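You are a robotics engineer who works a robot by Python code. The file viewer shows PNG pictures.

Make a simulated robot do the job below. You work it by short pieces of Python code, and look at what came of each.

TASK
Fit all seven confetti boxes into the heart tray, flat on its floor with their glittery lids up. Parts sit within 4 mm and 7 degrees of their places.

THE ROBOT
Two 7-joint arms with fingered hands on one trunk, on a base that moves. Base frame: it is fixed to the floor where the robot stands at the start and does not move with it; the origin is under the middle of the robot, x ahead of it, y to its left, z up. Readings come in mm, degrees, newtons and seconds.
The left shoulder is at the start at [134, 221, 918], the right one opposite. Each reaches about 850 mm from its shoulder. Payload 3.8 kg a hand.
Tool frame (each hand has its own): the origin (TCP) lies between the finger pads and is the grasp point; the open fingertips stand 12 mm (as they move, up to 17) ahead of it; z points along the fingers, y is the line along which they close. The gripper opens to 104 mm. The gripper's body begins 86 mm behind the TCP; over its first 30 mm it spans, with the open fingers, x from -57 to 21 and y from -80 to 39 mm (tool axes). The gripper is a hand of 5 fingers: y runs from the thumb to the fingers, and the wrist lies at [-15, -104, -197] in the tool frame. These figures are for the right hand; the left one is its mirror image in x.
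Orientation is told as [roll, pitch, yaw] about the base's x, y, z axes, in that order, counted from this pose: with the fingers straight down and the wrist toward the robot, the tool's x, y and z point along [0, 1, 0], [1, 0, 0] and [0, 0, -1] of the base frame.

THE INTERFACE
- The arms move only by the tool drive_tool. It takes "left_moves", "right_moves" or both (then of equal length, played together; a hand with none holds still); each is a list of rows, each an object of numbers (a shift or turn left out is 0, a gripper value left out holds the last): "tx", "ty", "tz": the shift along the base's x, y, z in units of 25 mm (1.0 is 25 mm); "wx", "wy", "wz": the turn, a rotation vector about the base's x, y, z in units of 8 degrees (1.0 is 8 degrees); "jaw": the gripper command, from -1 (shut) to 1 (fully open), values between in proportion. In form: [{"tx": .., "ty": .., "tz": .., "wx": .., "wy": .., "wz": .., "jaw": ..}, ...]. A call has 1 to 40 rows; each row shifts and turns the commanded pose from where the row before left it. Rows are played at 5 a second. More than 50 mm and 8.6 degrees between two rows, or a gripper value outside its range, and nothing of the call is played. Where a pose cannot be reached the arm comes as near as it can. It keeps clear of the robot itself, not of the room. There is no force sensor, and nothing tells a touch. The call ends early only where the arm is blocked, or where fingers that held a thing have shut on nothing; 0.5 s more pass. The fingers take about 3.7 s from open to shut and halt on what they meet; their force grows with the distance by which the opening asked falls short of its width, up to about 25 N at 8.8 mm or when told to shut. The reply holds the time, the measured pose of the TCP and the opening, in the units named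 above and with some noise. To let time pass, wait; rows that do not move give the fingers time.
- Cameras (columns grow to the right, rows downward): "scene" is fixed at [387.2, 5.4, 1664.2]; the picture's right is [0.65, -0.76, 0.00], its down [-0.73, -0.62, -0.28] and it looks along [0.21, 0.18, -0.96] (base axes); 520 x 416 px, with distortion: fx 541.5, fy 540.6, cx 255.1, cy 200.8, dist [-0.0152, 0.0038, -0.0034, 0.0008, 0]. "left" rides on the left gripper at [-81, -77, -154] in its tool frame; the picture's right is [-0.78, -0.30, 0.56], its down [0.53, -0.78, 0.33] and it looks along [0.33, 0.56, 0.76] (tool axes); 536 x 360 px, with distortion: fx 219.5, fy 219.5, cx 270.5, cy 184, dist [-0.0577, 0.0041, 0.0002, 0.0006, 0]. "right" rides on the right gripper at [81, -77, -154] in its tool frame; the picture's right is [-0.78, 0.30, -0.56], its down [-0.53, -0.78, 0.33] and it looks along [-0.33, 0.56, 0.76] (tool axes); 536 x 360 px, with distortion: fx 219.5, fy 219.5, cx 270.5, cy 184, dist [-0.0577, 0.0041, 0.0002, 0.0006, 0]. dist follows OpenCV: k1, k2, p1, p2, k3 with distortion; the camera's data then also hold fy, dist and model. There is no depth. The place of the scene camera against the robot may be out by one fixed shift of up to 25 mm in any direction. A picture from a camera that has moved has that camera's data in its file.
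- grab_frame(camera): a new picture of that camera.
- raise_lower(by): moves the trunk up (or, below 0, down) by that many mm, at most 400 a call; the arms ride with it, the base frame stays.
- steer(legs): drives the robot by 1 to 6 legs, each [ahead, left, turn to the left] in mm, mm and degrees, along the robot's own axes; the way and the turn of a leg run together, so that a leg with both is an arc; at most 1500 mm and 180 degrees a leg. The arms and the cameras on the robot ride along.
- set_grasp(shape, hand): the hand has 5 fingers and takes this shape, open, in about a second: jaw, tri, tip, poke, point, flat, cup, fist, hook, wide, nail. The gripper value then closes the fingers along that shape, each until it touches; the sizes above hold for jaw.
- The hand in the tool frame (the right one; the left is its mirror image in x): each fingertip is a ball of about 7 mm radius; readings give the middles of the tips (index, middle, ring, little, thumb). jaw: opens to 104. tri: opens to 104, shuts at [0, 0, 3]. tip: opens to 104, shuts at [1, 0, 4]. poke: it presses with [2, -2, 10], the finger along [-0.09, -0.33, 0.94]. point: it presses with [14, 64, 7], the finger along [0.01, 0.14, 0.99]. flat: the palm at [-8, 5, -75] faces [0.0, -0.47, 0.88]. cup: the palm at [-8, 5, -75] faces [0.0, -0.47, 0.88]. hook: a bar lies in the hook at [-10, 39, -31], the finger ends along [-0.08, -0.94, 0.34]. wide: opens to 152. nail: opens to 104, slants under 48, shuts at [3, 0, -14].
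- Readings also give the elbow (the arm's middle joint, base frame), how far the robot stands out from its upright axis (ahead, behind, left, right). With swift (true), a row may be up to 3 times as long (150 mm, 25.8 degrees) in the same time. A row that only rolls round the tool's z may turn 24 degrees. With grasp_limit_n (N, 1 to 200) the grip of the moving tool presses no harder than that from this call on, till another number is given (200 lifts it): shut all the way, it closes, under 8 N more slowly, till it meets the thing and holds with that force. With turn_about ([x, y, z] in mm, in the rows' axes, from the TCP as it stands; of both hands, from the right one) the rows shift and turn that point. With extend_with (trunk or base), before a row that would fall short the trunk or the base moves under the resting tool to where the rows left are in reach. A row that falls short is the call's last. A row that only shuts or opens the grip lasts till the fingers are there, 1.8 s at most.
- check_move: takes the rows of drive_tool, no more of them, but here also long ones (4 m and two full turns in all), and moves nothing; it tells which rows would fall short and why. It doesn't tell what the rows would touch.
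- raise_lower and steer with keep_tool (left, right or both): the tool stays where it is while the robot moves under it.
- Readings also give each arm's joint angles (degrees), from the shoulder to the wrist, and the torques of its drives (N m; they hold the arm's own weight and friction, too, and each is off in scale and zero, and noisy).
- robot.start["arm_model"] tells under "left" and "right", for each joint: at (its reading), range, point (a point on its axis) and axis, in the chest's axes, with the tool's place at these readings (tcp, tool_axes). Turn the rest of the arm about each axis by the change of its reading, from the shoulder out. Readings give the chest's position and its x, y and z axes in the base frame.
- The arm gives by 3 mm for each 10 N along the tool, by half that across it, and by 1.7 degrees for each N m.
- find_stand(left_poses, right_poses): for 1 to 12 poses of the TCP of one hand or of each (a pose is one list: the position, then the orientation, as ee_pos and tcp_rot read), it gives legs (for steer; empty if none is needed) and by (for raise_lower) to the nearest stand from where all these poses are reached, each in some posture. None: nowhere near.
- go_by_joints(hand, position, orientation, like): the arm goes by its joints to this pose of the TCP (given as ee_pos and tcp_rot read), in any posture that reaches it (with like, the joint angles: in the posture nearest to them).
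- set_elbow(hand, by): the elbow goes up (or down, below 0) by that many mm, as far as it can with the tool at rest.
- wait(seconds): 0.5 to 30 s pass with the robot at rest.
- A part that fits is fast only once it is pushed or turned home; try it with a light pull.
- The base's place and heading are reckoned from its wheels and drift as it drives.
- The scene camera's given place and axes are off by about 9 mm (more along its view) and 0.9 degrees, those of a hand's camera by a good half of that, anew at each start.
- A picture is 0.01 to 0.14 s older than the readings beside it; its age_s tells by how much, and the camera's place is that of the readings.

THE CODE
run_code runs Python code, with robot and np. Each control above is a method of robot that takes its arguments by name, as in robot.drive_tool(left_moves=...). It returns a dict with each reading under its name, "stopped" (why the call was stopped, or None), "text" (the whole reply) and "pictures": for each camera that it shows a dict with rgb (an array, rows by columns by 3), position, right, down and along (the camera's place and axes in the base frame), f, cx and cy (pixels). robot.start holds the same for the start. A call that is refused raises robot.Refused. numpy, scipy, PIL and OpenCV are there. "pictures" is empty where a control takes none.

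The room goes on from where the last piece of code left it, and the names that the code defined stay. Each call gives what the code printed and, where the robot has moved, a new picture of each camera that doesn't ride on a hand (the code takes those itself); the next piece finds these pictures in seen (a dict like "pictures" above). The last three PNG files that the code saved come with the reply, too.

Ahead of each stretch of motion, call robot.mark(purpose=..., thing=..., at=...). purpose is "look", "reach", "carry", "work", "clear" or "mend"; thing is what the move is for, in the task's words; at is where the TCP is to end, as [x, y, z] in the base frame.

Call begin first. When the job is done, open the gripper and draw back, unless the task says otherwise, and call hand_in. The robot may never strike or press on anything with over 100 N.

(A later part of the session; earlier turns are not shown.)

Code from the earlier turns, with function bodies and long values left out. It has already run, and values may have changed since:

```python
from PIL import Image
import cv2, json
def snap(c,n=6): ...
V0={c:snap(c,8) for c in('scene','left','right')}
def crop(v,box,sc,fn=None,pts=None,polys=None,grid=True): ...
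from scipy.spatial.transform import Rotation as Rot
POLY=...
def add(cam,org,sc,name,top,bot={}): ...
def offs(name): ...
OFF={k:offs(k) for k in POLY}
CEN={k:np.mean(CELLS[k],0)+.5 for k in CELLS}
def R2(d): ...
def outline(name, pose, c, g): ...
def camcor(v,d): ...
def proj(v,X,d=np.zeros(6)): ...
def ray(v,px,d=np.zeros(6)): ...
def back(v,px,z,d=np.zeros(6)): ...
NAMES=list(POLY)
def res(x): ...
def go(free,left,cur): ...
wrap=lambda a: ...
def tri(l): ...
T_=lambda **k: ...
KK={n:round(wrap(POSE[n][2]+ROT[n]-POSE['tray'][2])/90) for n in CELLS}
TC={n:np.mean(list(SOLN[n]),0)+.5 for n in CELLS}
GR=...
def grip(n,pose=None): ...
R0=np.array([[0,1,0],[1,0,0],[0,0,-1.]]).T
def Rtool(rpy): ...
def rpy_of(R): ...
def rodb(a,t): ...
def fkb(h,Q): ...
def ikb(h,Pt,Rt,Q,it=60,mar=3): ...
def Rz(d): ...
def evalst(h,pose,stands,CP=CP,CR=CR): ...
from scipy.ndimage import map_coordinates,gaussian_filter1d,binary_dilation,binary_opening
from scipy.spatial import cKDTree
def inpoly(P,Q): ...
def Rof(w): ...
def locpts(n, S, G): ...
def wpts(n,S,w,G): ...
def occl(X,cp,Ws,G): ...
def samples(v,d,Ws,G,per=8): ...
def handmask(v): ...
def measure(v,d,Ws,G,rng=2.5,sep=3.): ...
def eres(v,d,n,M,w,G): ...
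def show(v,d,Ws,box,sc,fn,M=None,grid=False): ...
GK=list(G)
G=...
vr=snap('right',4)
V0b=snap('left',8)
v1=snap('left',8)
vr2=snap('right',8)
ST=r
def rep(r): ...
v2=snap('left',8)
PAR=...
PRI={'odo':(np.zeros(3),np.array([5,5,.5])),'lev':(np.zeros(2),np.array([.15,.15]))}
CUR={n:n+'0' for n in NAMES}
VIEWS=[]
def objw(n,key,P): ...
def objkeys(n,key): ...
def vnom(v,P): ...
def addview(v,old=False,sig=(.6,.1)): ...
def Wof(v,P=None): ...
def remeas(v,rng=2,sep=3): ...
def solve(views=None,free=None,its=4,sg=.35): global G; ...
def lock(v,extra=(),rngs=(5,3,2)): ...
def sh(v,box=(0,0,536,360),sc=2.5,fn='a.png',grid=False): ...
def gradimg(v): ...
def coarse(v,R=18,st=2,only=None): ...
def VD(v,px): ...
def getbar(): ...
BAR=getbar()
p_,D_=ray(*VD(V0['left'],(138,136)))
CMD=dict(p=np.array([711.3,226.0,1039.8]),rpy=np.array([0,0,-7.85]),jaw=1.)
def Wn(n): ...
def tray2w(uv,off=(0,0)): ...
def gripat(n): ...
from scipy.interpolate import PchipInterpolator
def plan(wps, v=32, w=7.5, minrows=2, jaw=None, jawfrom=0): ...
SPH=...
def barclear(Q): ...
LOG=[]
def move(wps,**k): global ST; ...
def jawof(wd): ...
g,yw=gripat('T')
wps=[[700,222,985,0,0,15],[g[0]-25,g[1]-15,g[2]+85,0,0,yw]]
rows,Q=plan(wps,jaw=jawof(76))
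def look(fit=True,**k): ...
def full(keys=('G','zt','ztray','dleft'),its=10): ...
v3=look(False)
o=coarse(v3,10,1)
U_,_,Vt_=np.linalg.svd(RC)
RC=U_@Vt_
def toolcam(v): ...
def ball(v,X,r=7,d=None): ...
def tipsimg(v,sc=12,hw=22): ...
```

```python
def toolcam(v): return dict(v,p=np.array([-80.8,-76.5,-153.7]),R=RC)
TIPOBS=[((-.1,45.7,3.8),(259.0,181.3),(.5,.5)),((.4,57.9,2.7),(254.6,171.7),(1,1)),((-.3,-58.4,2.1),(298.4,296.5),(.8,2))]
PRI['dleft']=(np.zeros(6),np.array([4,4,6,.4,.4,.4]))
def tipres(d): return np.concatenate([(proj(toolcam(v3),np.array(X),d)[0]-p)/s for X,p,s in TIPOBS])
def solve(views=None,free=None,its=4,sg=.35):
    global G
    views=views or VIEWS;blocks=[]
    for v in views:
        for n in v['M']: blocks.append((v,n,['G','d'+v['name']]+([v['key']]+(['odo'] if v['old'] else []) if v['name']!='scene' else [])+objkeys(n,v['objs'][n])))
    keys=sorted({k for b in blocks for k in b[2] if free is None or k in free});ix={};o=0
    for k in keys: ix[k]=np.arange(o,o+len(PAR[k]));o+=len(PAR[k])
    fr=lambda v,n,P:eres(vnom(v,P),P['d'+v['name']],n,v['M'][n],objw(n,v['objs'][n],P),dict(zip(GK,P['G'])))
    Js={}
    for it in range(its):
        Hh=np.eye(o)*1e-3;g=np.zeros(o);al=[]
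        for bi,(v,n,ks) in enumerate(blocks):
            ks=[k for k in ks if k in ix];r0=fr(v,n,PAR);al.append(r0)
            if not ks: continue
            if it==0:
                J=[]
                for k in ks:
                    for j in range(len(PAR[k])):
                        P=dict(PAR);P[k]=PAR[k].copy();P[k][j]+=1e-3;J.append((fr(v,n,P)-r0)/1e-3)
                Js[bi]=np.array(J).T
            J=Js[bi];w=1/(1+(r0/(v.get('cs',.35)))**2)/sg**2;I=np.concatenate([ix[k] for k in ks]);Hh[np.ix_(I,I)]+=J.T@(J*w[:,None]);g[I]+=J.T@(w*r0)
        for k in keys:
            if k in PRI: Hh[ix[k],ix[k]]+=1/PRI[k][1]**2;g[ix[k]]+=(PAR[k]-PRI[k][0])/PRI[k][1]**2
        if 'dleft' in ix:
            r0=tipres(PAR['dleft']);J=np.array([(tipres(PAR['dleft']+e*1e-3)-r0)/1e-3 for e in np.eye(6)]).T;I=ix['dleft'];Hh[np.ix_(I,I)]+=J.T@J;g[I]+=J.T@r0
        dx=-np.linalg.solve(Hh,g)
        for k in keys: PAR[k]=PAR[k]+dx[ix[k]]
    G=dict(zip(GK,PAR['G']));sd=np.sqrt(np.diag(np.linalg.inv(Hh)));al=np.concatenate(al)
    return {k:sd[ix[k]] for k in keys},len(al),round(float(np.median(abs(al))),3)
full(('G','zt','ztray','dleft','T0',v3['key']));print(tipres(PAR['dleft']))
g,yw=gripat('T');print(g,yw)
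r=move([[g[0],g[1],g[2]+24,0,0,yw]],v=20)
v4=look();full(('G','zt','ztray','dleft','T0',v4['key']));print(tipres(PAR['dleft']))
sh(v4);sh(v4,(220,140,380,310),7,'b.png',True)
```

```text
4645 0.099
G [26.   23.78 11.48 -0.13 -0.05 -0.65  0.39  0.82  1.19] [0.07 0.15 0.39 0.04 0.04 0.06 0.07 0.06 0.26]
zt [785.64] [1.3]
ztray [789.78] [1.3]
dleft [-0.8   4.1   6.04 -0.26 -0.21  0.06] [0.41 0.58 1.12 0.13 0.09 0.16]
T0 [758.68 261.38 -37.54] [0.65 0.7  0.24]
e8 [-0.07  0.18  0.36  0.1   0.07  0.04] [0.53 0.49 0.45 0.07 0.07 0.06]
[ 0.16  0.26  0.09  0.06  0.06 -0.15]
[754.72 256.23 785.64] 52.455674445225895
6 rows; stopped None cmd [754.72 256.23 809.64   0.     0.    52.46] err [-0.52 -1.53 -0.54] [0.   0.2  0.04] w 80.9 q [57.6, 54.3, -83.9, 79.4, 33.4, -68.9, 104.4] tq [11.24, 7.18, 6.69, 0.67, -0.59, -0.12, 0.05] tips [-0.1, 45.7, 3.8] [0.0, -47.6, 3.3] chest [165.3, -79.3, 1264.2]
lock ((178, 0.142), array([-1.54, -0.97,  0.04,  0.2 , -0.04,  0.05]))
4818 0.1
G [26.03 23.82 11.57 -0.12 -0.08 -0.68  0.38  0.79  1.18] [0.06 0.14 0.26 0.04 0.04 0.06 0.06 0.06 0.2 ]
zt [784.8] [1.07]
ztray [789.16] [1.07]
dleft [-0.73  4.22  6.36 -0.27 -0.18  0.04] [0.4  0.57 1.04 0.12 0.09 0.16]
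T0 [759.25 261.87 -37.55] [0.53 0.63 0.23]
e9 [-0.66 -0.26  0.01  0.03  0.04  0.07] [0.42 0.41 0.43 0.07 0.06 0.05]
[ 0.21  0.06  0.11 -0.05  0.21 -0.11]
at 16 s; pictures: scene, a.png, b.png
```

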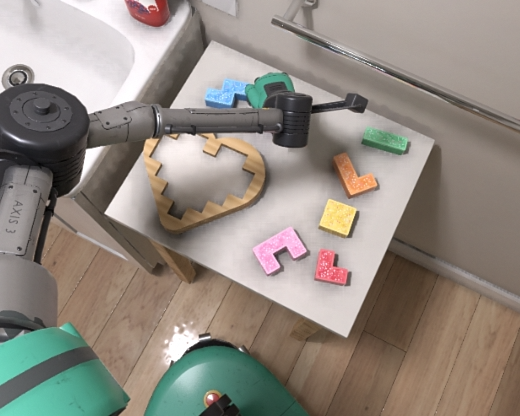

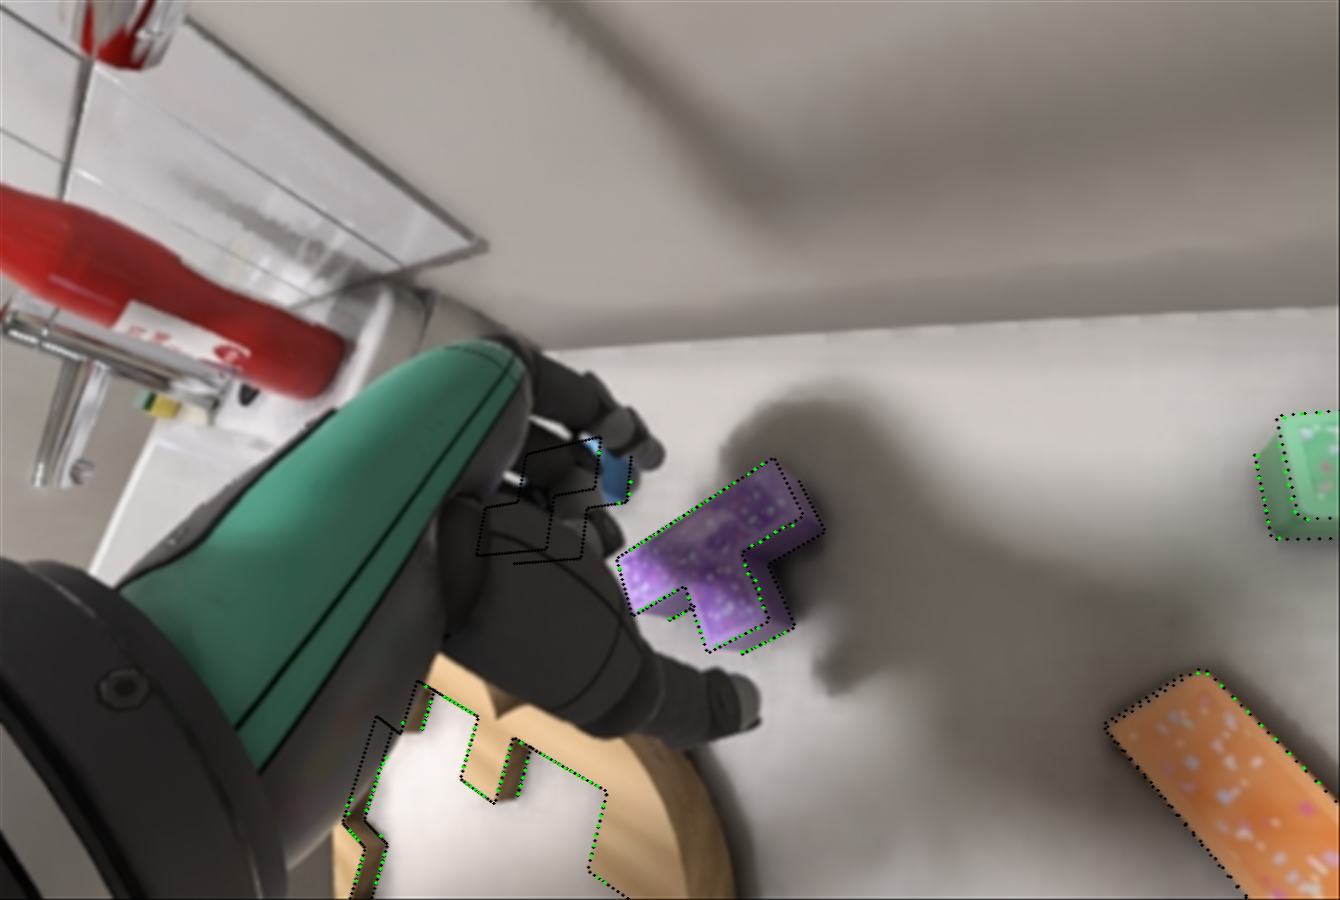

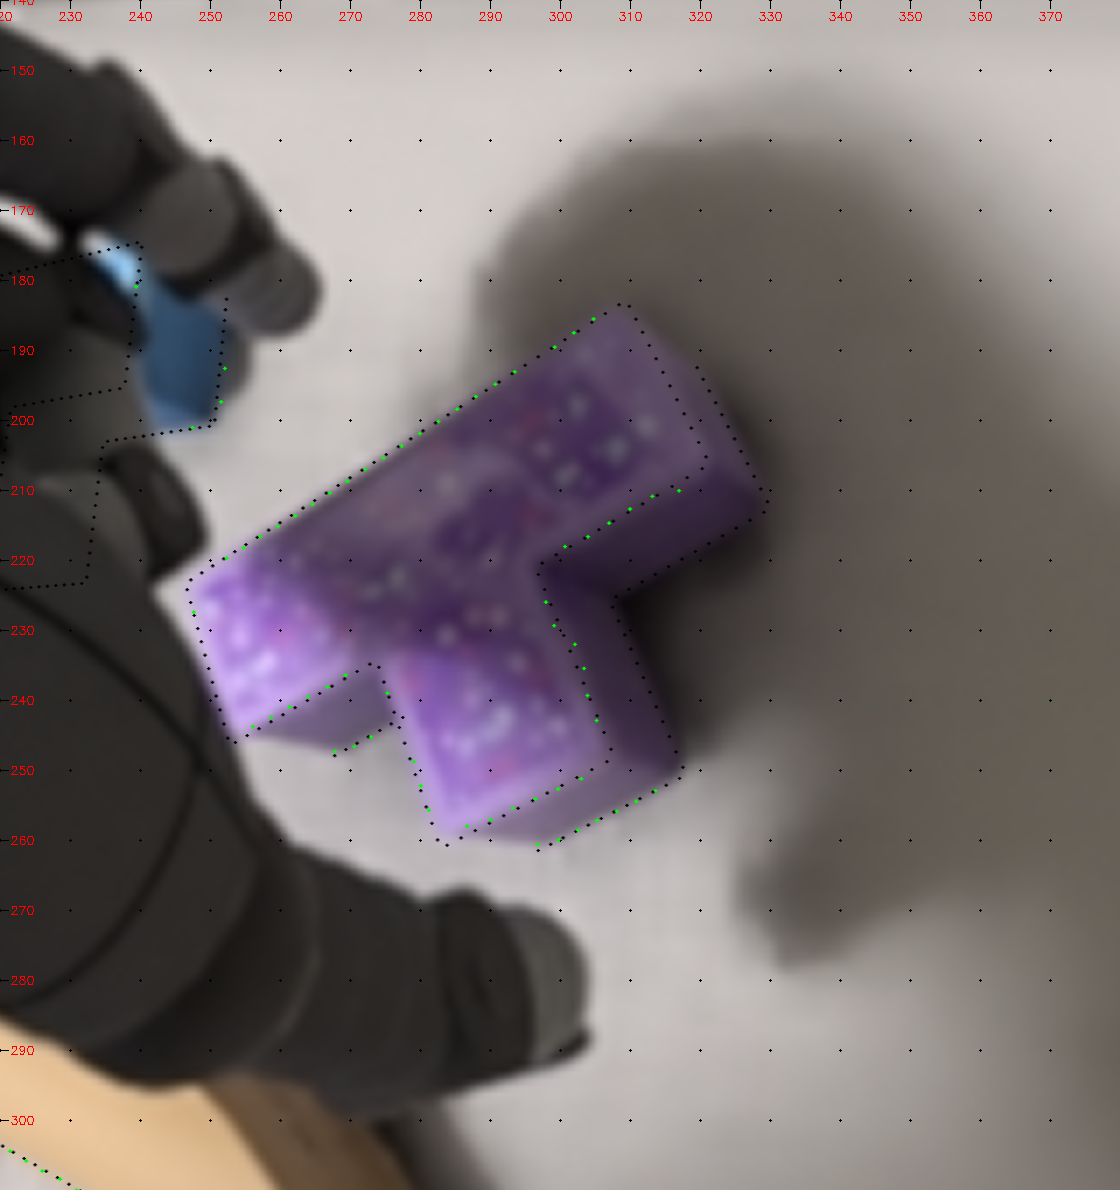

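```python
handmask0=handmask
def handmask(v):
    if v['name']!='left' or v['old']: return handmask0(v)
    m=np.zeros((360,536),np.uint8)
    cv2.fillPoly(m,[np.array([(0,220),(48,236),(130,160),(195,131),(215,138),(238,147),(243,175),(243,200),(251,218),(243,226),(256,255),(262,265),(255,296),(232,296),(178,263),(115,360),(0,360)])],1)
    tp=[proj(toolcam(v),np.array(v['st']['left_fingertips'][i]),PAR['dleft'])[0] for i in(0,4)]
    z=np.zeros_like(m);I=lambda p:tuple(int(round(a)) for a in p)
    cv2.line(m,(232,162),I(tp[0]),1,15);cv2.line(m,(245,272),I(tp[1]),1,20)
    cv2.line(z,(232,162),I(tp[0]),1,30);cv2.line(z,(235,265),I(tp[1]+[-10,0]),1,60);cv2.line(z,(225,215),(255,270),1,50)
    im=cv2.GaussianBlur(v['img'],(0,0),.7);mx=im.max(2);mn=im.min(2)
    m=(m>0)|(binary_opening((mx<85)&(mx-mn<12),iterations=1)&(z>0))
    return binary_dilation(m,iterations=4)
GAM=1.
def measure(v,d,Ws,G,rng=2.5,sep=3.):
    sm=samples(v,d,Ws,G,10);dn=samples(v,d,Ws,G,24);hm=handmask(v);Hh,Ww=hm.shape;out={}
    if not dn: return out
    allp=np.concatenate([dn[n][1] for n in dn]);ids=np.concatenate([NAMES.index(n)*1000+dn[n][0][:,0]*10+dn[n][0][:,2] for n in dn]);tree=cKDTree(allp)
    s=np.arange(-rng-2,rng+2.01,.25);img=255*(np.clip(v['img'],0,255)/255)**GAM
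    for n,(S,p,nr) in sm.items():
        me=NAMES.index(n)*1000+S[:,0]*10+S[:,2]
        k=np.array([np.all(ids[l]==m) for l,m in zip(tree.query_ball_point(p,sep),me)])&(p[:,0]>6)&(p[:,0]<Ww-7)&(p[:,1]>6)&(p[:,1]<Hh-7)
        S,p,nr=S[k],p[k],nr[k];k=~hm[p[:,1].round().astype(int),p[:,0].round().astype(int)];S,p,nr=S[k],p[k],nr[k]
        if len(S)==0: continue
        tg=np.c_[-nr[:,1],nr[:,0]];Q=p[:,None,None]+nr[:,None,None]*s[None,:,None,None]+tg[:,None,None]*np.array([-1,0,1.])[None,None,:,None]
        pr=np.stack([map_coordinates(img[...,c_],[Q[...,1],Q[...,0]],order=3,mode='nearest').mean(2) for c_ in range(3)],2)
        g=np.linalg.norm(gaussian_filter1d(pr,2,axis=1,order=1,mode='nearest'),axis=2)*4
        gw=g*np.exp(-.5*(s/rng)**2);gw[:,abs(s)>rng]=0;pk=np.zeros_like(g,bool);pk[:,1:-1]=(g[:,1:-1]>=g[:,2:])&(g[:,1:-1]>=g[:,:-2]);gw[~pk]=0
        j=np.clip(gw.argmax(1),1,len(s)-2);r=np.arange(len(j));a,b,c_=g[r,j-1],g[r,j],g[r,j+1];o=s[j]+.25*.5*(a-c_)/(a-2*b+c_-1e-9)
        lv=np.maximum(pr.mean((1,2)),.05);k=gw.max(1)>GAM*(.03*lv+1.2*(lv/255)**(1-1/GAM))
        if k.any(): out[n]=(S[k],(p+nr*o[:,None])[k],nr[k])
    return out
for GAM in(1.,2.2):
    for v in VIEWS: remeas(v,1.5,3)
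    full(('G','zt','ztray','dleft','T0'))
    print([(v['name'],round(float(np.median(abs(np.concatenate([eres(vnom(v,PAR),PAR['d'+v['name']],n,v['M'][n],Wof(v)[n],G) for n in v['M']])))),3)) for v in VIEWS])
crop(v4,(420,140,536,360),6,'a.png',grid=False);crop(v4,(120,250,310,360),7,'b.png',grid=False);
```

```text
4733 0.101
G [26.07 23.78 11.22 -0.15 -0.07 -0.65  0.43  0.52  0.55] [0.06 0.13 0.27 0.04 0.04 0.05 0.09 0.15 0.24]
zt [784.38] [1.07]
ztray [789.15] [1.08]
dleft [-0.59  4.16  6.59 -0.26 -0.15  0.01] [0.4  0.57 1.04 0.12 0.09 0.16]
T0 [759.35 262.11 -37.6 ] [0.53 0.63 0.23]
[('scene', 0.078), ('left', 0.113), ('right', 0.101), ('left', 0.129), ('right', 0.099), ('left', 0.095), ('right', 0.08), ('left', 0.091), ('left', 0.123), ('left', 0.107)]
4734 0.086
G [26.08 25.27 11.79 -0.39 -0.18 -0.78  0.43  0.74  0.39] [0.06 0.13 0.27 0.03 0.04 0.05 0.09 0.15 0.24]
zt [785.19] [1.07]
ztray [789.53] [1.07]
dleft [-0.54  4.14  6.59 -0.27 -0.13  0.  ] [0.4  0.57 1.03 0.12 0.09 0.16]
T0 [759.36 262.21 -37.62] [0.53 0.63 0.22]
[('scene', 0.071), ('left', 0.089), ('right', 0.093), ('left', 0.09), ('right', 0.098), ('left', 0.077), ('right', 0.079), ('left', 0.07), ('left', 0.119), ('left', 0.101)]
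at 16 s; pictures: a.png, b.png
```

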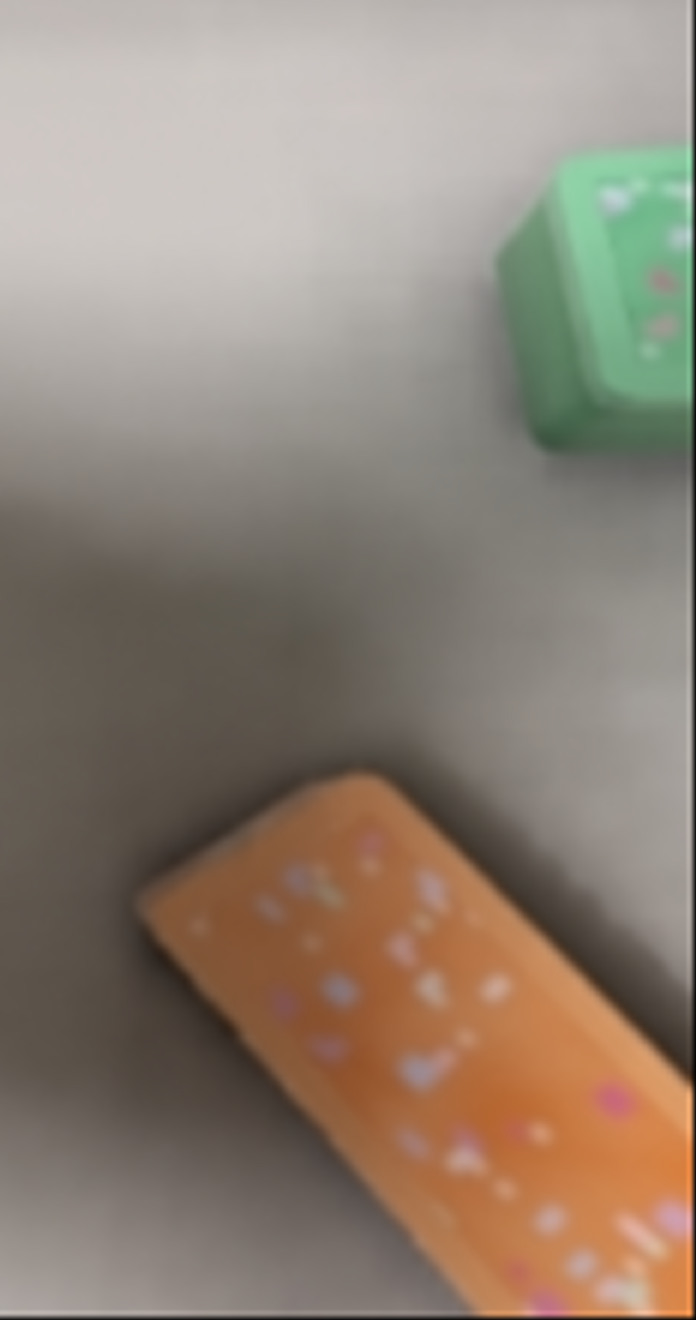

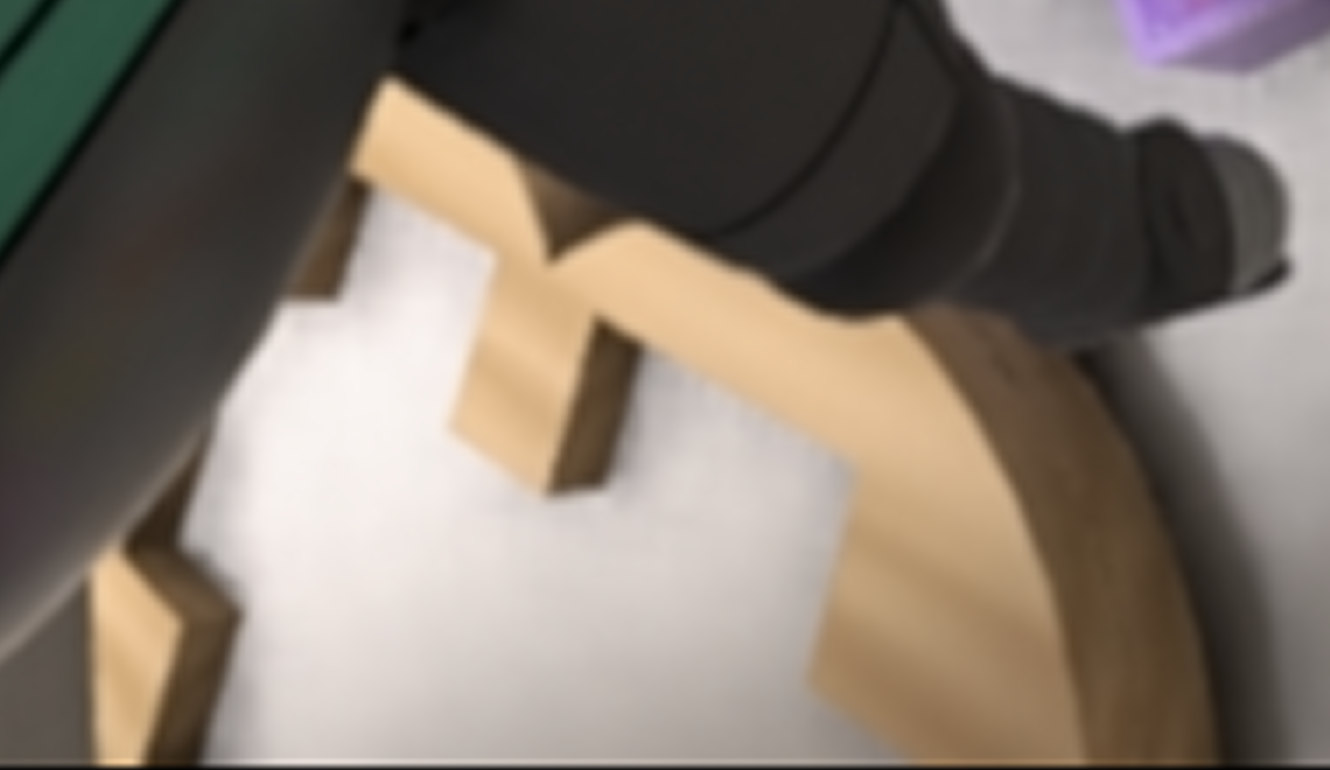

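```python
def tcp_of(v):
    vn=vnom(v,PAR);Rt=vn['R'].T@RC;return vn['p']-Rt@toolcam(v)['p'],Rt
def terr(v):
    p,Rt=tcp_of(v);return np.r_[p-v['cmd'][:3],wrap(rpy_of(Rt)-v['cmd'][3:])]
print(terr(v3),terr(v4))
def jaw(val,n=1,**k):
    global ST
    r=robot.drive_tool(left_moves=[dict(jaw=float(val))]*n,**k);ST=r;print('jaw',r['stopped'],r['time_s'],r['left_ee_pos'],r['left_tcp_rot'],'w',r['left_gripper_width'],r['left_fingertips'][0],r['left_fingertips'][4]);return r
g,yw=gripat('T');e=(terr(v4)[:3]+LOG[-1][1])/2
r=move([np.r_[g-e+[0,0,-2.3],0,0,yw]],v=10,jaw=jawof(64))
r=jaw(-1,1,grasp_limit_n=12)
CUR['T']='T1';PAR['T1']=PAR['T0'].copy()
v5=look(extra=['T1'],rngs=(3,2,2));print(PAR['T1'],PAR['T0'],terr(v5))
sh(v5,(220,140,380,310),7,'b.png',True)
```

```text
[-0.47 -0.28  0.83  0.06  0.14  0.1 ] [ 1.04 -0.51 -0.6   0.07  0.1   0.12]
5 rows; stopped None cmd [755.12 258.06 783.46   0.     0.    52.38] err [ 0.08 -0.96  0.74] [0.   0.2  0.12] w 67.0 q [56.8, 51.8, -86.2, 74.8, 32.8, -65.5, 105.8] tq [11.06, 6.13, 6.34, 0.09, -0.57, -0.05, 0.04] tips [1.2, 39.0, 5.3] [0.5, -39.8, 2.7] chest [166.5, -79.8, 1265.4]
jaw None 19.0 [755.7, 257.1, 784.3] [0.0, 0.2, 52.5] w 44.6 [1.8, 31.8, 3.6] [-0.2, -30.1, 3.6]
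lock ((153, 0.167), array([ 0.59,  0.22,  1.02, -0.14,  0.09,  0.07]))
[760.11 264.56 -36.42] [759.36 262.21 -37.62] [ 0.91 -0.17 -0.34  0.04  0.34  0.26]
at 19 s; pictures: scene, b.png
```

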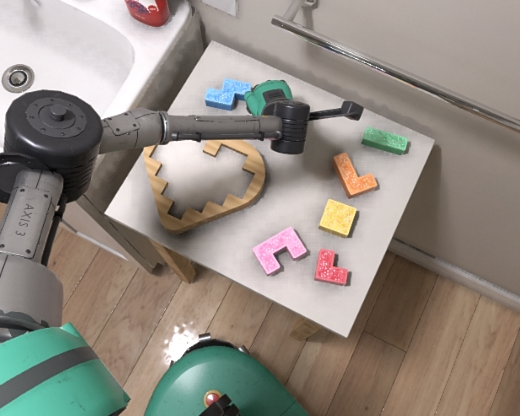

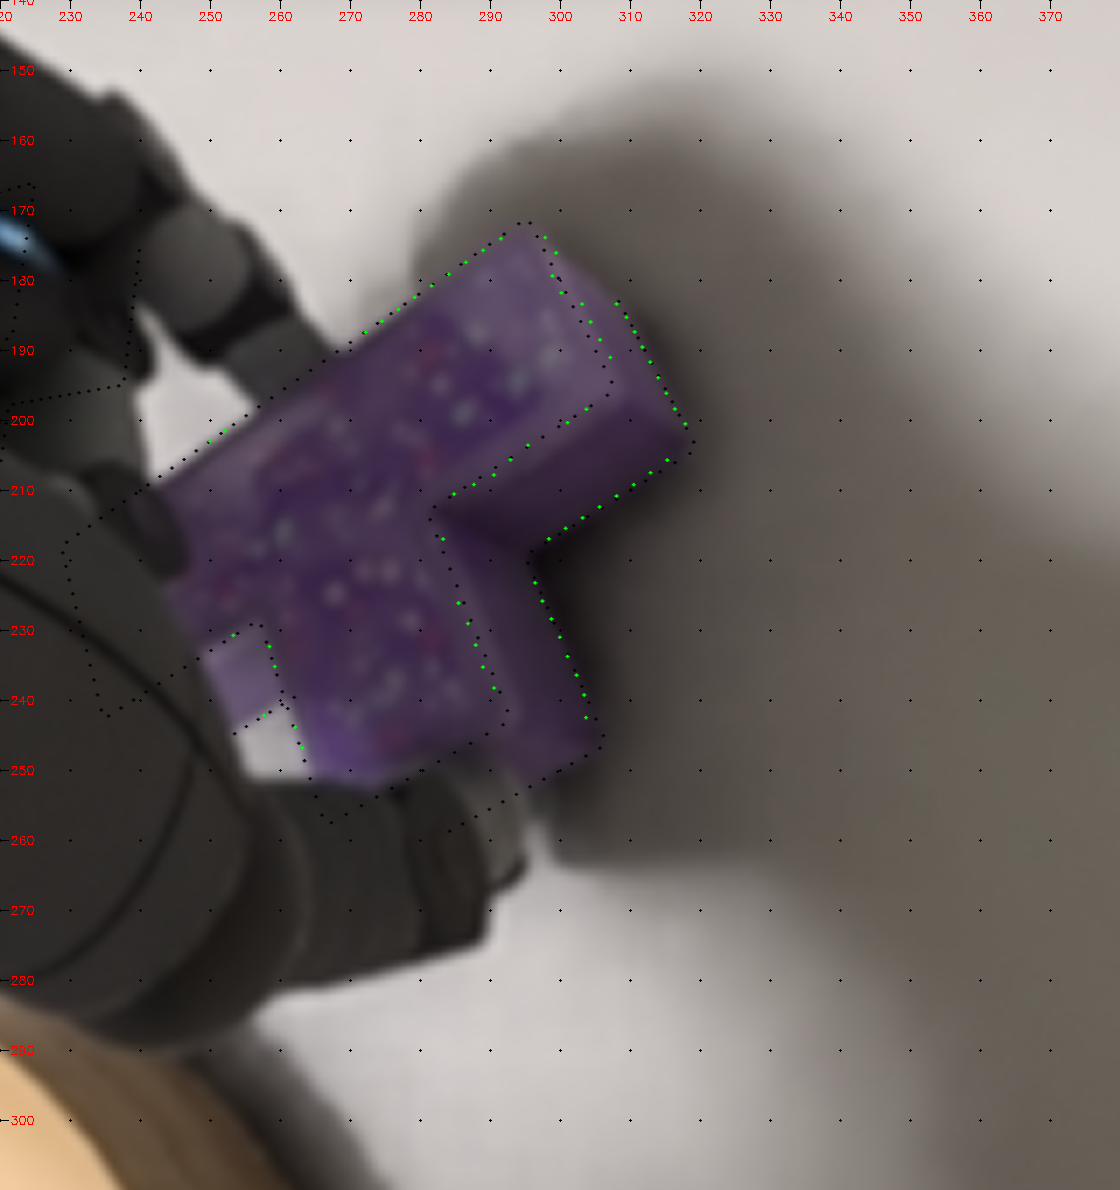

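```python
def inhand(v,n):
    p,Rt=tcp_of(v);w=Wof(v)[n];return Rt.T@(w[:3]-p),Rt.T@Rof(w)
def w_from(p,R):
    z=R[:,2];ax=np.cross([0,0,1],z);rv=ax/(np.linalg.norm(ax)+1e-12)*np.arccos(np.clip(z[2],-1,1));Y=Rot.from_rotvec(rv).as_matrix().T@R
    return np.r_[p,np.degrees(rv[:2]),np.degrees(np.arctan2(Y[1,0],Y[0,0]))]
def goalw(n,up=0,off=(0,0),dyaw=0):
    t=Wn('tray');return np.r_[tray2w(TC[n],off),t[2]-G['Dp']+G['H']+up,0,0,t[5]+90*KK[n]+dyaw]
def tcp_for(w,ih,level=True):
    Rt=Rof(w)@ih[1].T
    if level:
        Rt=Rtool([0,0,rpy_of(Rt)[2]]);b=np.array([0,0,-G['H']]);return np.r_[w[:3]+b-Rt@(ih[0]+ih[1]@b),rpy_of(Rt)]
    return np.r_[w[:3]-Rt@ih[0],rpy_of(Rt)]
def ihstr(ih): return np.r_[ih[0],w_from(ih[0],R0@ih[1])[3:]]
def intray(w,n):
    t=Wn('tray');b=w[:3]+Rof(w)@[0,0,-G['H']];return np.r_[(b[:2]-tray2w(TC[n]))@R2(t[5]),b[2]-(t[2]-G['Dp']),w[3:5]@R2(t[5]),wrap(w[5]-t[5]-90*KK[n])]
def lookheld(n,ih,sig=(1,1,.5,1.5,1.5,1.5),rngs=(3,2,2),extra=()):
    key=n+'h%d'%len(VIEWS);CUR[n]=key;v=snap('left',12);v['st']=ST;v['cmd']=np.r_[CMD['p'],CMD['rpy']];addview(v)
    p,Rt=tcp_of(v);PAR[key]=w_from(p+Rt@ih[0],Rt@ih[1]);PRI[key]=(PAR[key].copy(),np.array([3,3,2,4,4,4.]))
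    o=lock(v,extra=[key,*extra],rngs=rngs);solve([v],[v['key'],key,*extra],6)
    p,Rt=tcp_of(v);PRI[key]=(w_from(p+Rt@ih[0],Rt@ih[1]),np.array(sig,float));sd=solve([v],[v['key'],key,*extra],8)
    print('lock',sd[1:],'inhand was',ihstr(ih),'now',ihstr(inhand(v,n)),'sd',sd[0].get(key),'\n terr',terr(v),'in tray(u,v,h,tu,tv,yaw)',intray(PAR[key],n));return v
solve([v5],[v5['key'],'T1'],6)
IH=inhand(v5,'T');print(ihstr(IH));tg=tcp_for(goalw('T'),IH);print(tg)
robot.mark(purpose='carry',thing='purple T confetti box',at=tg[:3].tolist())
p=CMD['p'].copy();yw=CMD['rpy'][2]
r=move([np.r_[p+[0,0,15],0,0,yw],np.r_[p+[-10,0,45],0,0,yw]],v=12)
v6=lookheld('T',IH)
sh(v6,(220,140,380,310),7,'b.png',True)
```

```text
[  0.95   7.84  -2.06  -0.08  -0.21 -89.22]
[525.93 282.33 800.94   0.     0.    14.2 ]
6 rows; stopped None cmd [745.12 258.06 828.46   0.     0.    52.38] err [ 0.68 -0.16  0.24] [-0.1   0.1   0.12] w 45.1 q [58.7, 57.9, -84.0, 85.1, 34.1, -71.3, 104.8] tq [11.37, 6.5, 7.12, 0.39, -0.5, -0.16, -0.05] tips [-1.0, 31.6, 4.7] [-0.1, -28.6, 3.3] chest [166.4, -79.8, 1265.4]
lock (212, 0.1) inhand was [  0.95   7.84  -2.06  -0.08  -0.21 -89.22] now [  0.32   6.73  -2.28  -1.67  -4.11 -92.2 ] sd [0.14 0.26 0.34 0.34 0.33 0.24] 
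 terr [ 0.85 -0.39  0.42  0.07  0.08  0.25] in tray(u,v,h,tu,tv,yaw) [ 76.58 205.23  28.22   4.17   1.19  35.46]
at 21 s; pictures: scene, b.png
```

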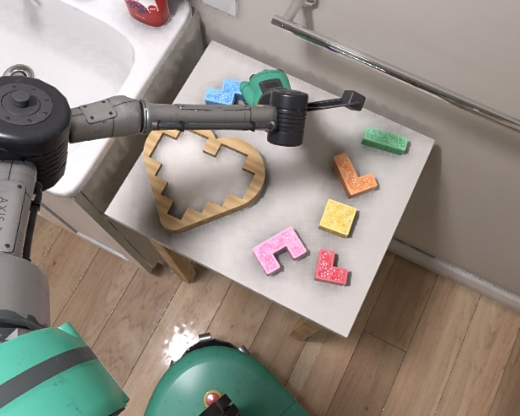

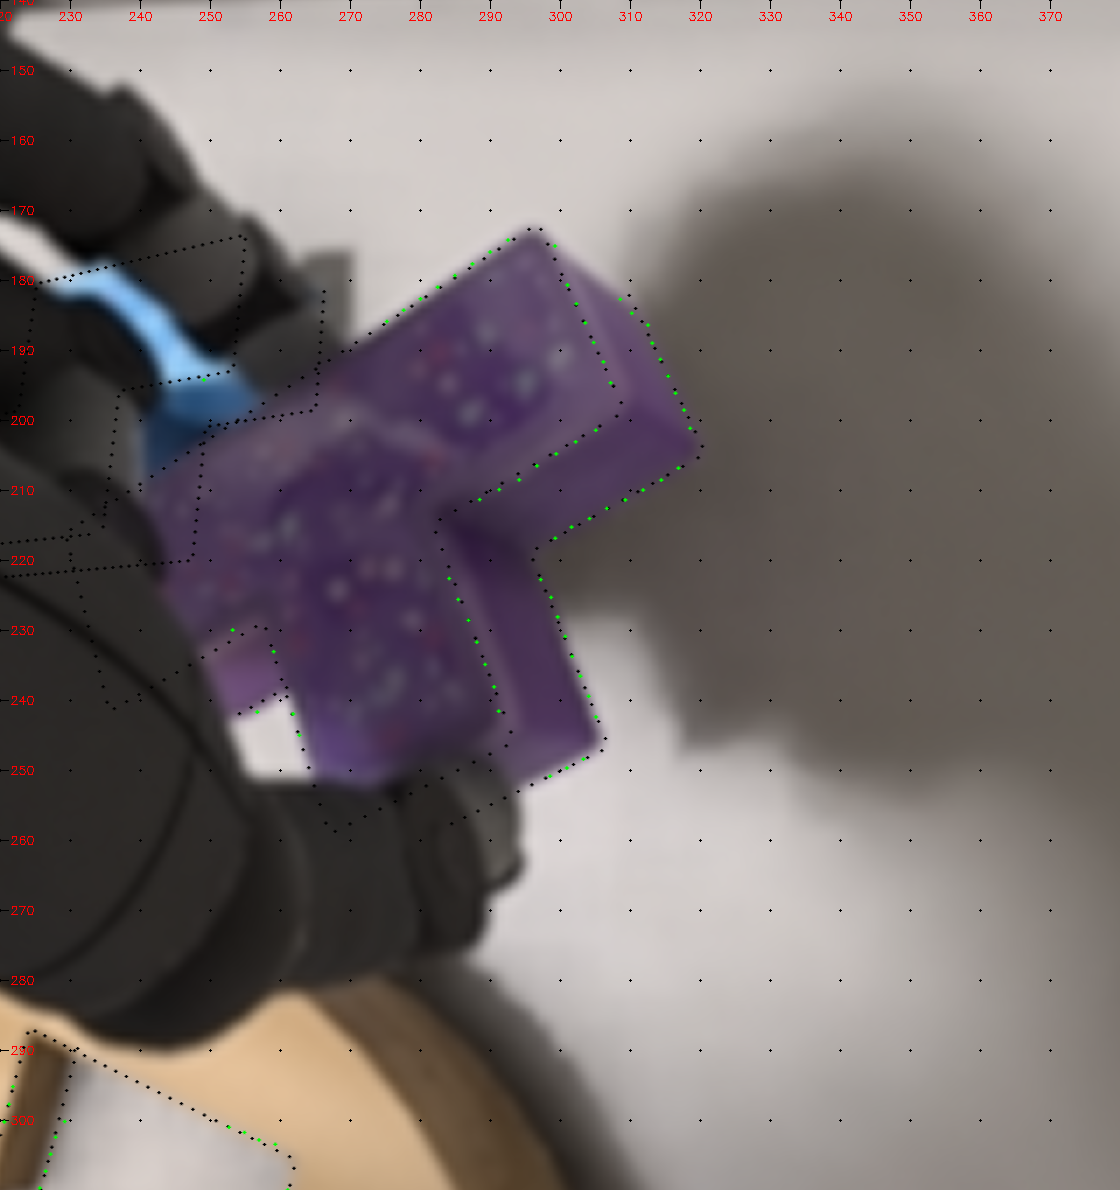

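```python
def enh(v,box,sc,gain=2.2): return crop(dict(img=v['img']*gain),box,sc,grid=False)
bx=(235,160,330,270)
Image.fromarray(np.hstack([enh(v5,bx,8),enh(v6,bx,8)])).save('a.png')
def hp(v):
    l=np.log(np.clip(v['img'],5,255));return cv2.GaussianBlur(l,(0,0),.7)-cv2.GaussianBlur(l,(0,0),2.)
Image.fromarray(np.hstack([crop(dict(img=128+hp(v)*900),bx,8,grid=False) for v in(v5,v6)])).save('b.png')
```

```text
at 21 s; pictures: a.png, b.png
```

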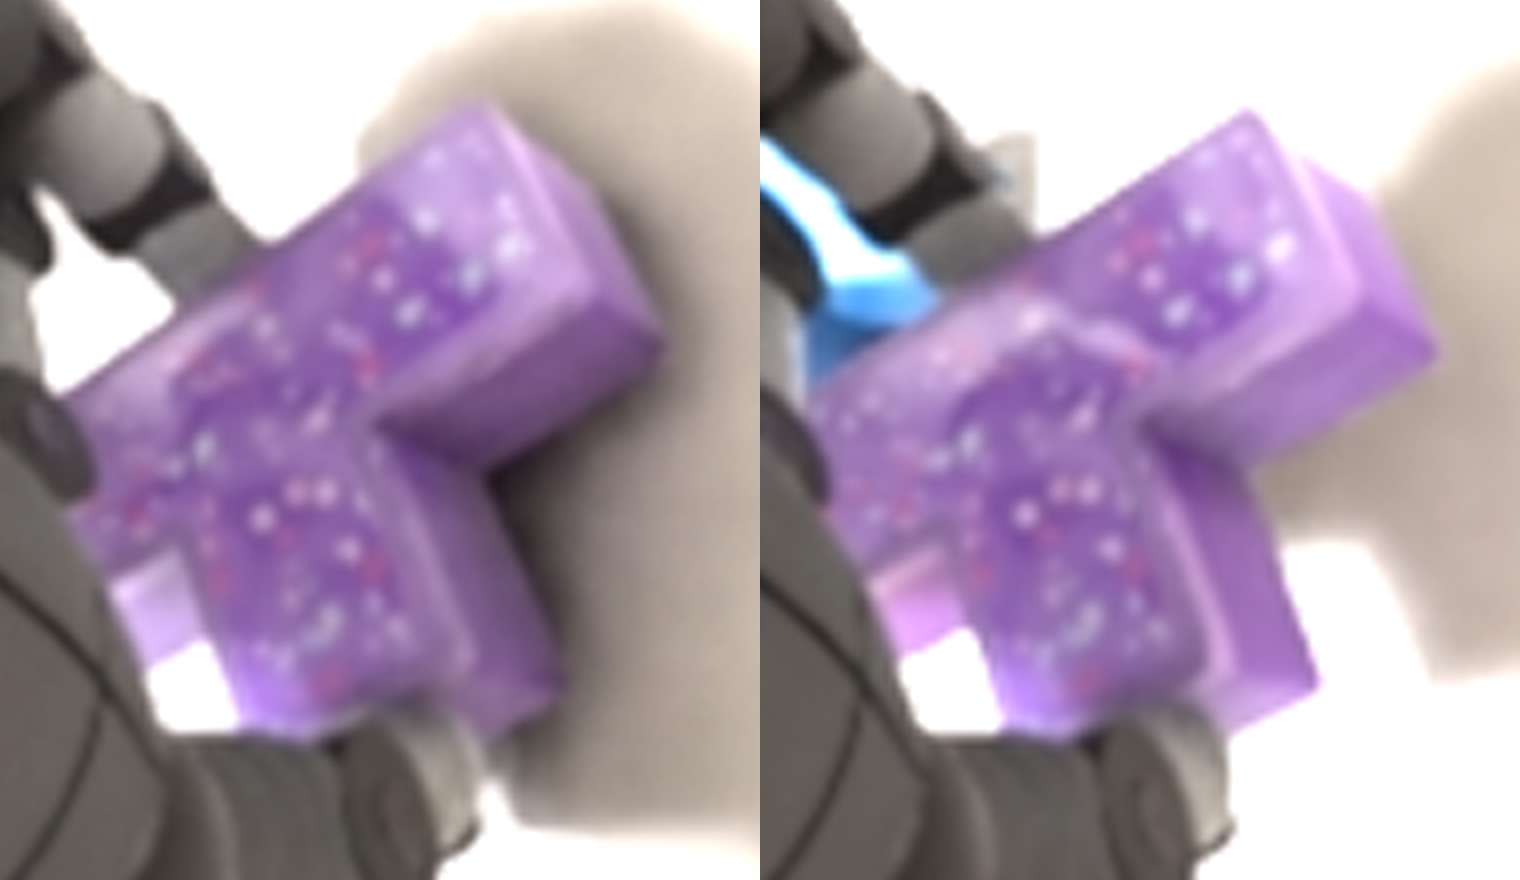

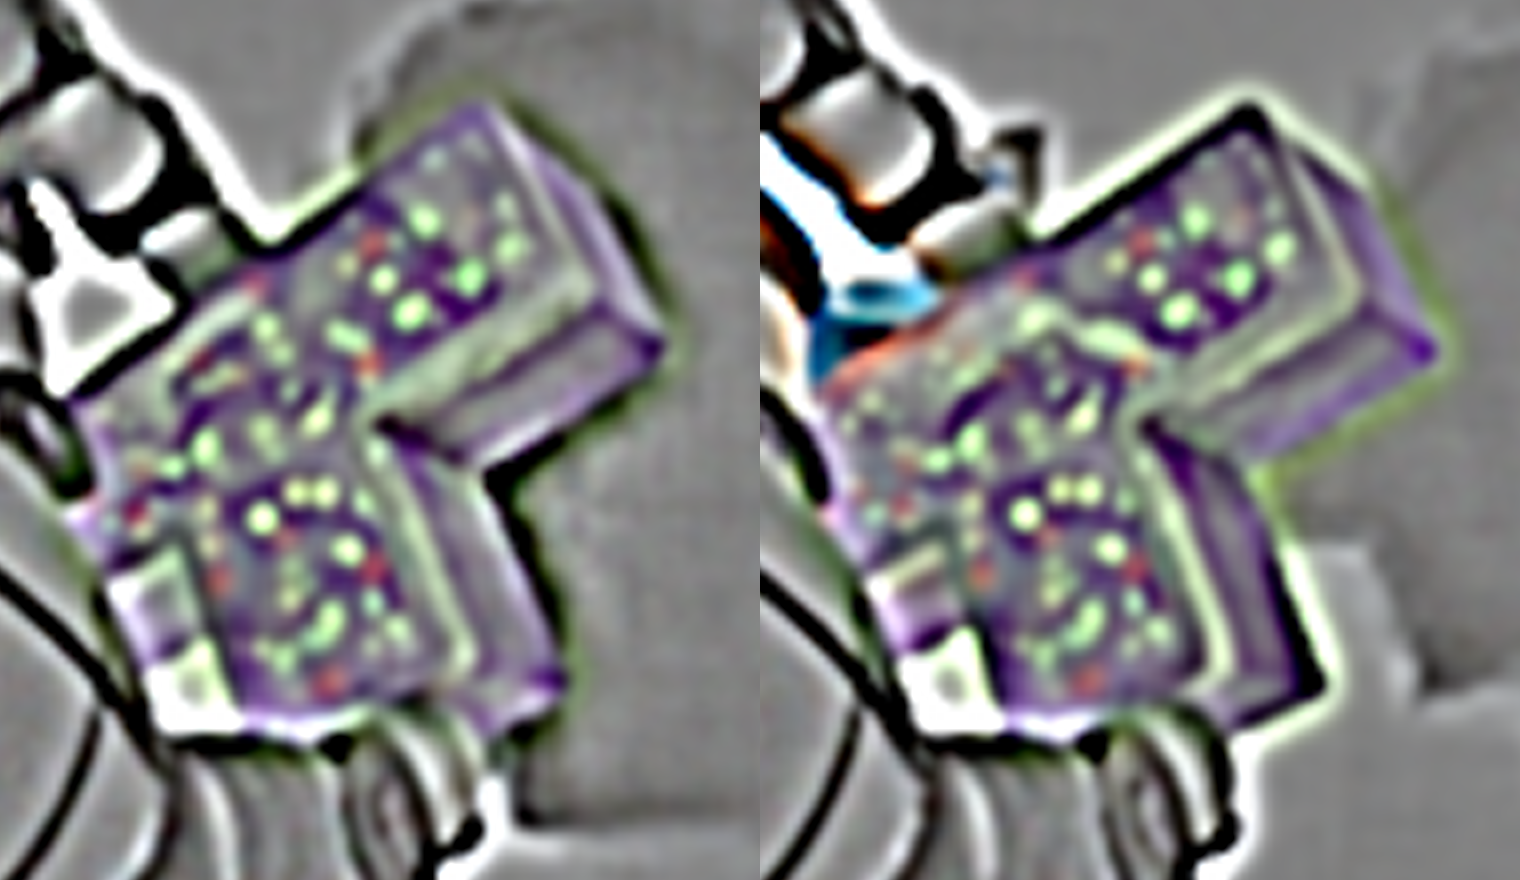

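```python
def locpts(n,S,G):
    ty=S[:,2].astype(int);i=np.where(ty==3,0,S[:,0]).astype(int);j=np.where(ty==4,i,(i+1)%len(POLY[n]));t=S[:,1:2];P=(np.array(POLY[n])-CEN[n])*G['c'];k='t' if n=='tray' else 'g'
    g=np.array([G[k+'0'],G[k+'1'],G[k+'2'],0,(G[k+'0']+G[k+'2'])/2+G['gv']])[ty][:,None];h=G['Dp'] if n=='tray' else G['H']
    X=np.c_[(P[i]+OFF[n][i]*g)*(1-t)+(P[j]+OFF[n][j]*g)*t,np.where(ty==2,-h,np.where(ty==4,-h*t[:,0],0))]
    X[ty==3,:2]=S[ty==3,:2]*G['c'];return X
GK.append('gv');PAR['G']=np.r_[PAR['G'],0];G=dict(zip(GK,PAR['G']))
def samples(v,d,Ws,G,per=8):
    cp,_=camcor(v,d);out={}
    for n,w in Ws.items():
        P=np.array(POLY[n],float);cl=(cp-w[:3])@Rof(w);S=[];F=[]
        for i in range(len(P)):
            a,b=P[i],P[(i+1)%len(P)];l=np.linalg.norm(b-a);nr=np.array([b[1]-a[1],a[0]-b[0]])/l*(-1 if n=='tray' else 1)
            f=nr@(cl[:2]-(a-CEN[n])*G['c'])>0;m=int(l*per);F.append(f)
            for t in (np.arange(m)+.5)/m:
                S.append((i,t,1 if f else 0))
                if f:S.append((i,t,2))
        if n!='tray':
            for i in range(len(P)):
                a=P[i]-P[i-1];b=P[(i+1)%len(P)]-P[i]
                if F[i]!=F[i-1] and a[0]*b[1]-a[1]*b[0]>0: m=int(per*.7);S+=[(i,t,4) for t in (np.arange(m)+.5)/m]
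        S=np.array(S);X=wpts(n,S,w,G);Y=(X-cp)@v['R'].T;k=~occl(X,cp,Ws,G)&(Y[:,2]>.45*np.linalg.norm(Y,axis=1));S=S[k]
        if len(S)==0: continue
        p=proj(v,X[k],d);tg=proj(v,wpts(n,S+[0,.01,0],w,G),d)-p;tg/=np.linalg.norm(tg,axis=1,keepdims=True)
        out[n]=(S,p,np.c_[tg[:,1],-tg[:,0]])
    return out
def measure(v,d,Ws,G,rng=2.5,sep=3.):
    sm=samples(v,d,Ws,G,10);dn=samples(v,d,Ws,G,24);hm=handmask(v);Hh,Ww=hm.shape;out={}
    if not dn: return out
    allp=np.concatenate([dn[n][1] for n in dn]);ids=np.concatenate([NAMES.index(n)*1000+dn[n][0][:,0]*10+dn[n][0][:,2] for n in dn]);tree=cKDTree(allp)
    s=np.arange(-rng-2,rng+2.01,.25);img=255*(np.clip(v['img'],0,255)/255)**2.2;un=lambda a:a/(np.linalg.norm(a,axis=1,keepdims=True)+1e-9)
    for n,(S,p,nr) in sm.items():
        me=NAMES.index(n)*1000+S[:,0]*10+S[:,2]
        k=np.array([np.all(ids[l]==m) for l,m in zip(tree.query_ball_point(p,sep),me)])&(p[:,0]>6)&(p[:,0]<Ww-7)&(p[:,1]>6)&(p[:,1]<Hh-7)
        if n!='tray' and v['p'][2]<1100: k&=S[:,2]!=1
        S,p,nr=S[k],p[k],nr[k];k=~hm[p[:,1].round().astype(int),p[:,0].round().astype(int)];S,p,nr=S[k],p[k],nr[k]
        if len(S)==0: continue
        tg=np.c_[-nr[:,1],nr[:,0]];Q=p[:,None,None]+nr[:,None,None]*s[None,:,None,None]+tg[:,None,None]*np.array([-1,0,1.])[None,None,:,None]
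        pr=np.stack([map_coordinates(img[...,c_],[Q[...,1],Q[...,0]],order=3,mode='nearest').mean(2) for c_ in range(3)],2)
        a=un(pr[:,:5].mean(1));b=un(pr[:,-5:].mean(1));sw=a.sum(1)>b.sum(1);fg=np.where(sw[:,None],b,a);bg=np.where(sw[:,None],a,b)
        oc=fg-bg*(fg*bg).sum(1,keepdims=True);ch=(np.linalg.norm(oc,axis=1)>.17)&(S[:,2]!=1)&(n!='tray');oc=un(oc)
        dg=gaussian_filter1d(pr,2,axis=1,order=1,mode='nearest')*4
        g=np.where(ch[:,None],np.maximum(0,(dg*oc[:,None]).sum(2)*np.where(sw,1,-1)[:,None]),np.linalg.norm(dg,axis=2))
        ch2=ch&(S[:,2]>=2)&(v['p'][2]>1100);g[ch2]=np.linalg.norm(dg[ch2],axis=2)
        gw=g*np.exp(-.5*(s/rng)**2);gw[:,abs(s)>rng]=0;pk=np.zeros_like(g,bool);pk[:,1:-1]=(g[:,1:-1]>=g[:,2:])&(g[:,1:-1]>=g[:,:-2]);gw[~pk]=0
        j=np.clip(gw.argmax(1),1,len(s)-2);r=np.arange(len(j));a,b,c_=g[r,j-1],g[r,j],g[r,j+1];o=s[j]+.25*.5*(a-c_)/(a-2*b+c_-1e-9)
        lv=np.maximum(np.where(ch,np.minimum(pr[:,:5].mean((1,2)),pr[:,-5:].mean((1,2))),pr.mean((1,2))),.05);k=gw.max(1)>2.2*(.03*lv+1.2*(lv/255)**(1-1/2.2))
        if k.any(): out[n]=(S[k],(p+nr*o[:,None])[k],nr[k])
    return out
PXM=.4;GX,GY=np.meshgrid(np.arange(-56,56,PXM),np.arange(-56,56,PXM))
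def lid(v,n):
    Ws=Wof(v);w=Ws[n];vn=vnom(v,PAR);d=PAR['d'+v['name']];L=np.c_[GX.ravel(),GY.ravel(),np.zeros(GX.size)];p=proj(vn,L@Rof(w).T+w[:3],d).astype(np.float32).reshape(*GX.shape,2)
    l=cv2.remap(np.log(np.clip(v['img'],5,255)).astype(np.float32),p[...,0],p[...,1],cv2.INTER_CUBIC);hm=cv2.remap(handmask(v).astype(np.uint8),p[...,0],p[...,1],cv2.INTER_NEAREST,borderValue=1)
    m=inpoly((np.array(POLY[n])-CEN[n])*G['c']-OFF[n]*3.6,L[:,:2]).reshape(GX.shape)&(hm==0);mf=m.astype(np.float32)[...,None]
    bl=lambda a,s:cv2.GaussianBlur(a*mf,(0,0),s/PXM)/(cv2.GaussianBlur(mf,(0,0),s/PXM)[...,None]+1e-4)
    return (bl(l,.5)-bl(l,1.6))*mf,m
REF={}
def glit(v,n,sr=6):
    A_,ma=lid(REF[n],n);B_,mb=lid(v,n);m=cv2.erode((ma&mb).astype(np.uint8),np.ones((9,9),np.uint8));h=8
    pts=cv2.goodFeaturesToTrack(A_.mean(2),70,.03,6,mask=m,blockSize=7);S=[];Pp=[]
    for x_,y_ in (pts.reshape(-1,2).astype(int) if pts is not None else []):
        if min(x_,y_)<h+sr or max(x_,y_)>=GX.shape[0]-h-sr: continue
        c_=cv2.matchTemplate(B_[y_-h-sr:y_+h+sr+1,x_-h-sr:x_+h+sr+1],A_[y_-h:y_+h+1,x_-h:x_+h+1],cv2.TM_CCOEFF_NORMED);j,i=np.unravel_index(c_.argmax(),c_.shape)
        if c_[j,i]<.75 or min(i,j)<1 or max(i,j)>2*sr-1: continue
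        sp=lambda a,b,c:.5*(a-c)/(a-2*b+c);o=np.array([i-sr+sp(*c_[j,i-1:i+2]),j-sr+sp(*c_[j-1:j+2,i])])*PXM;q=np.array([GX[y_,x_],GY[y_,x_]]);S.append(np.r_[q/G['c'],3]);Pp.append(np.r_[q+o,0])
    if not S: return None
    w=Wof(v)[n];p=proj(vnom(v,PAR),np.array(Pp)@Rof(w).T+w[:3],PAR['d'+v['name']]);k=len(S)
    return np.r_[S,S],np.r_[p,p],np.r_[np.tile([1.8,0],(k,1)),np.tile([0,1.8],(k,1))]
def remeas(v,rng=2,sep=3):
    v['M']=measure(vnom(v,PAR),PAR['d'+v['name']],Wof(v),G,rng,sep)
    for n in v.get('gl',[]):
        m=glit(v,n,int(rng*2.5+1))
        if m is not None: v['M'][n]=tuple(np.r_[a,b] for a,b in zip(v['M'][n],m)) if n in v['M'] else m
# free the gripped pose as well
v5['objs']['T']='Th_5';PAR['Th_5']=objw('T','T1',PAR);PRI.pop(v6['objs']['T'])
for k in range(2):
    for v in VIEWS: remeas(v,1.5,3)
    full(('G','zt','ztray','dleft','T0'))
print('edges',ihstr(inhand(v5,'T')),ihstr(inhand(v6,'T')),PAR['Th_5'])
REF['T']=v4
for v in(v5,v6):
    v['gl']=['T'];key=v['objs']['T'];M=v['M']
    for k in range(2): v['M']={'T':glit(v,'T')};o=solve([v],[key],8)
    print('glitter only',ihstr(inhand(v,'T')),o)
    for k in range(2): remeas(v,1.5);o=solve([v],[key],8)
    print('both',ihstr(inhand(v,'T')),o,PAR[key])
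sh(v6,(220,140,380,310),7,'b.png',True)
```

```text
4944 0.087
G [26.08 25.74 11.94 -0.55  0.   -0.77  0.39  0.82  0.55 -0.59] [0.05 0.13 0.19 0.04 0.05 0.05 0.09 0.13 0.19 0.05]
zt [785.12] [0.94]
ztray [789.12] [0.94]
dleft [-0.54  4.05  6.72 -0.24 -0.14 -0.02] [0.39 0.56 0.98 0.12 0.08 0.16]
T0 [759.32 262.48 -37.28] [0.45 0.58 0.23]
4838 0.086
G [26.08 25.81 11.95 -0.55 -0.01 -0.82  0.36  0.87  0.59 -0.57] [0.05 0.13 0.19 0.04 0.05 0.05 0.09 0.13 0.19 0.05]
zt [785.18] [0.94]
ztray [789.1] [0.94]
dleft [-0.54  4.03  6.75 -0.23 -0.13 -0.02] [0.39 0.56 0.98 0.12 0.08 0.16]
T0 [759.35 262.47 -37.3 ] [0.45 0.58 0.23]
edges [  1.08   8.7   -1.69   0.88  -1.09 -89.56] [ -1.95   5.82  -5.78   1.99  -1.02 -88.94] [760.56 265.29 784.63   1.34   0.14 -37.  ]
glitter only [  1.07   7.91  -2.54  -0.39  -0.73 -89.19] ({'Th_5': array([0.05, 0.23, 0.31, 0.38, 0.4 , 0.22])}, 66, 0.119)
both [  1.21   8.09  -2.31  -0.1   -1.09 -89.3 ] ({'Th_5': array([0.04, 0.18, 0.26, 0.24, 0.23, 0.17])}, 181, 0.108) [760.1  264.88 785.25   0.74  -0.64 -36.73]
glitter only [  0.29   8.07  -2.45  -0.83  -0.49 -90.93] ({'Th11': array([0.05, 0.23, 0.31, 0.43, 0.44, 0.25])}, 62, 0.102)
both [  0.02   7.75  -2.92  -1.18   0.17 -90.66] ({'Th11': array([0.04, 0.18, 0.26, 0.25, 0.25, 0.19])}, 246, 0.099) [750.69 263.63 831.69  -0.88  -0.79 -38.11]
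at 21 s; pictures: b.png
```

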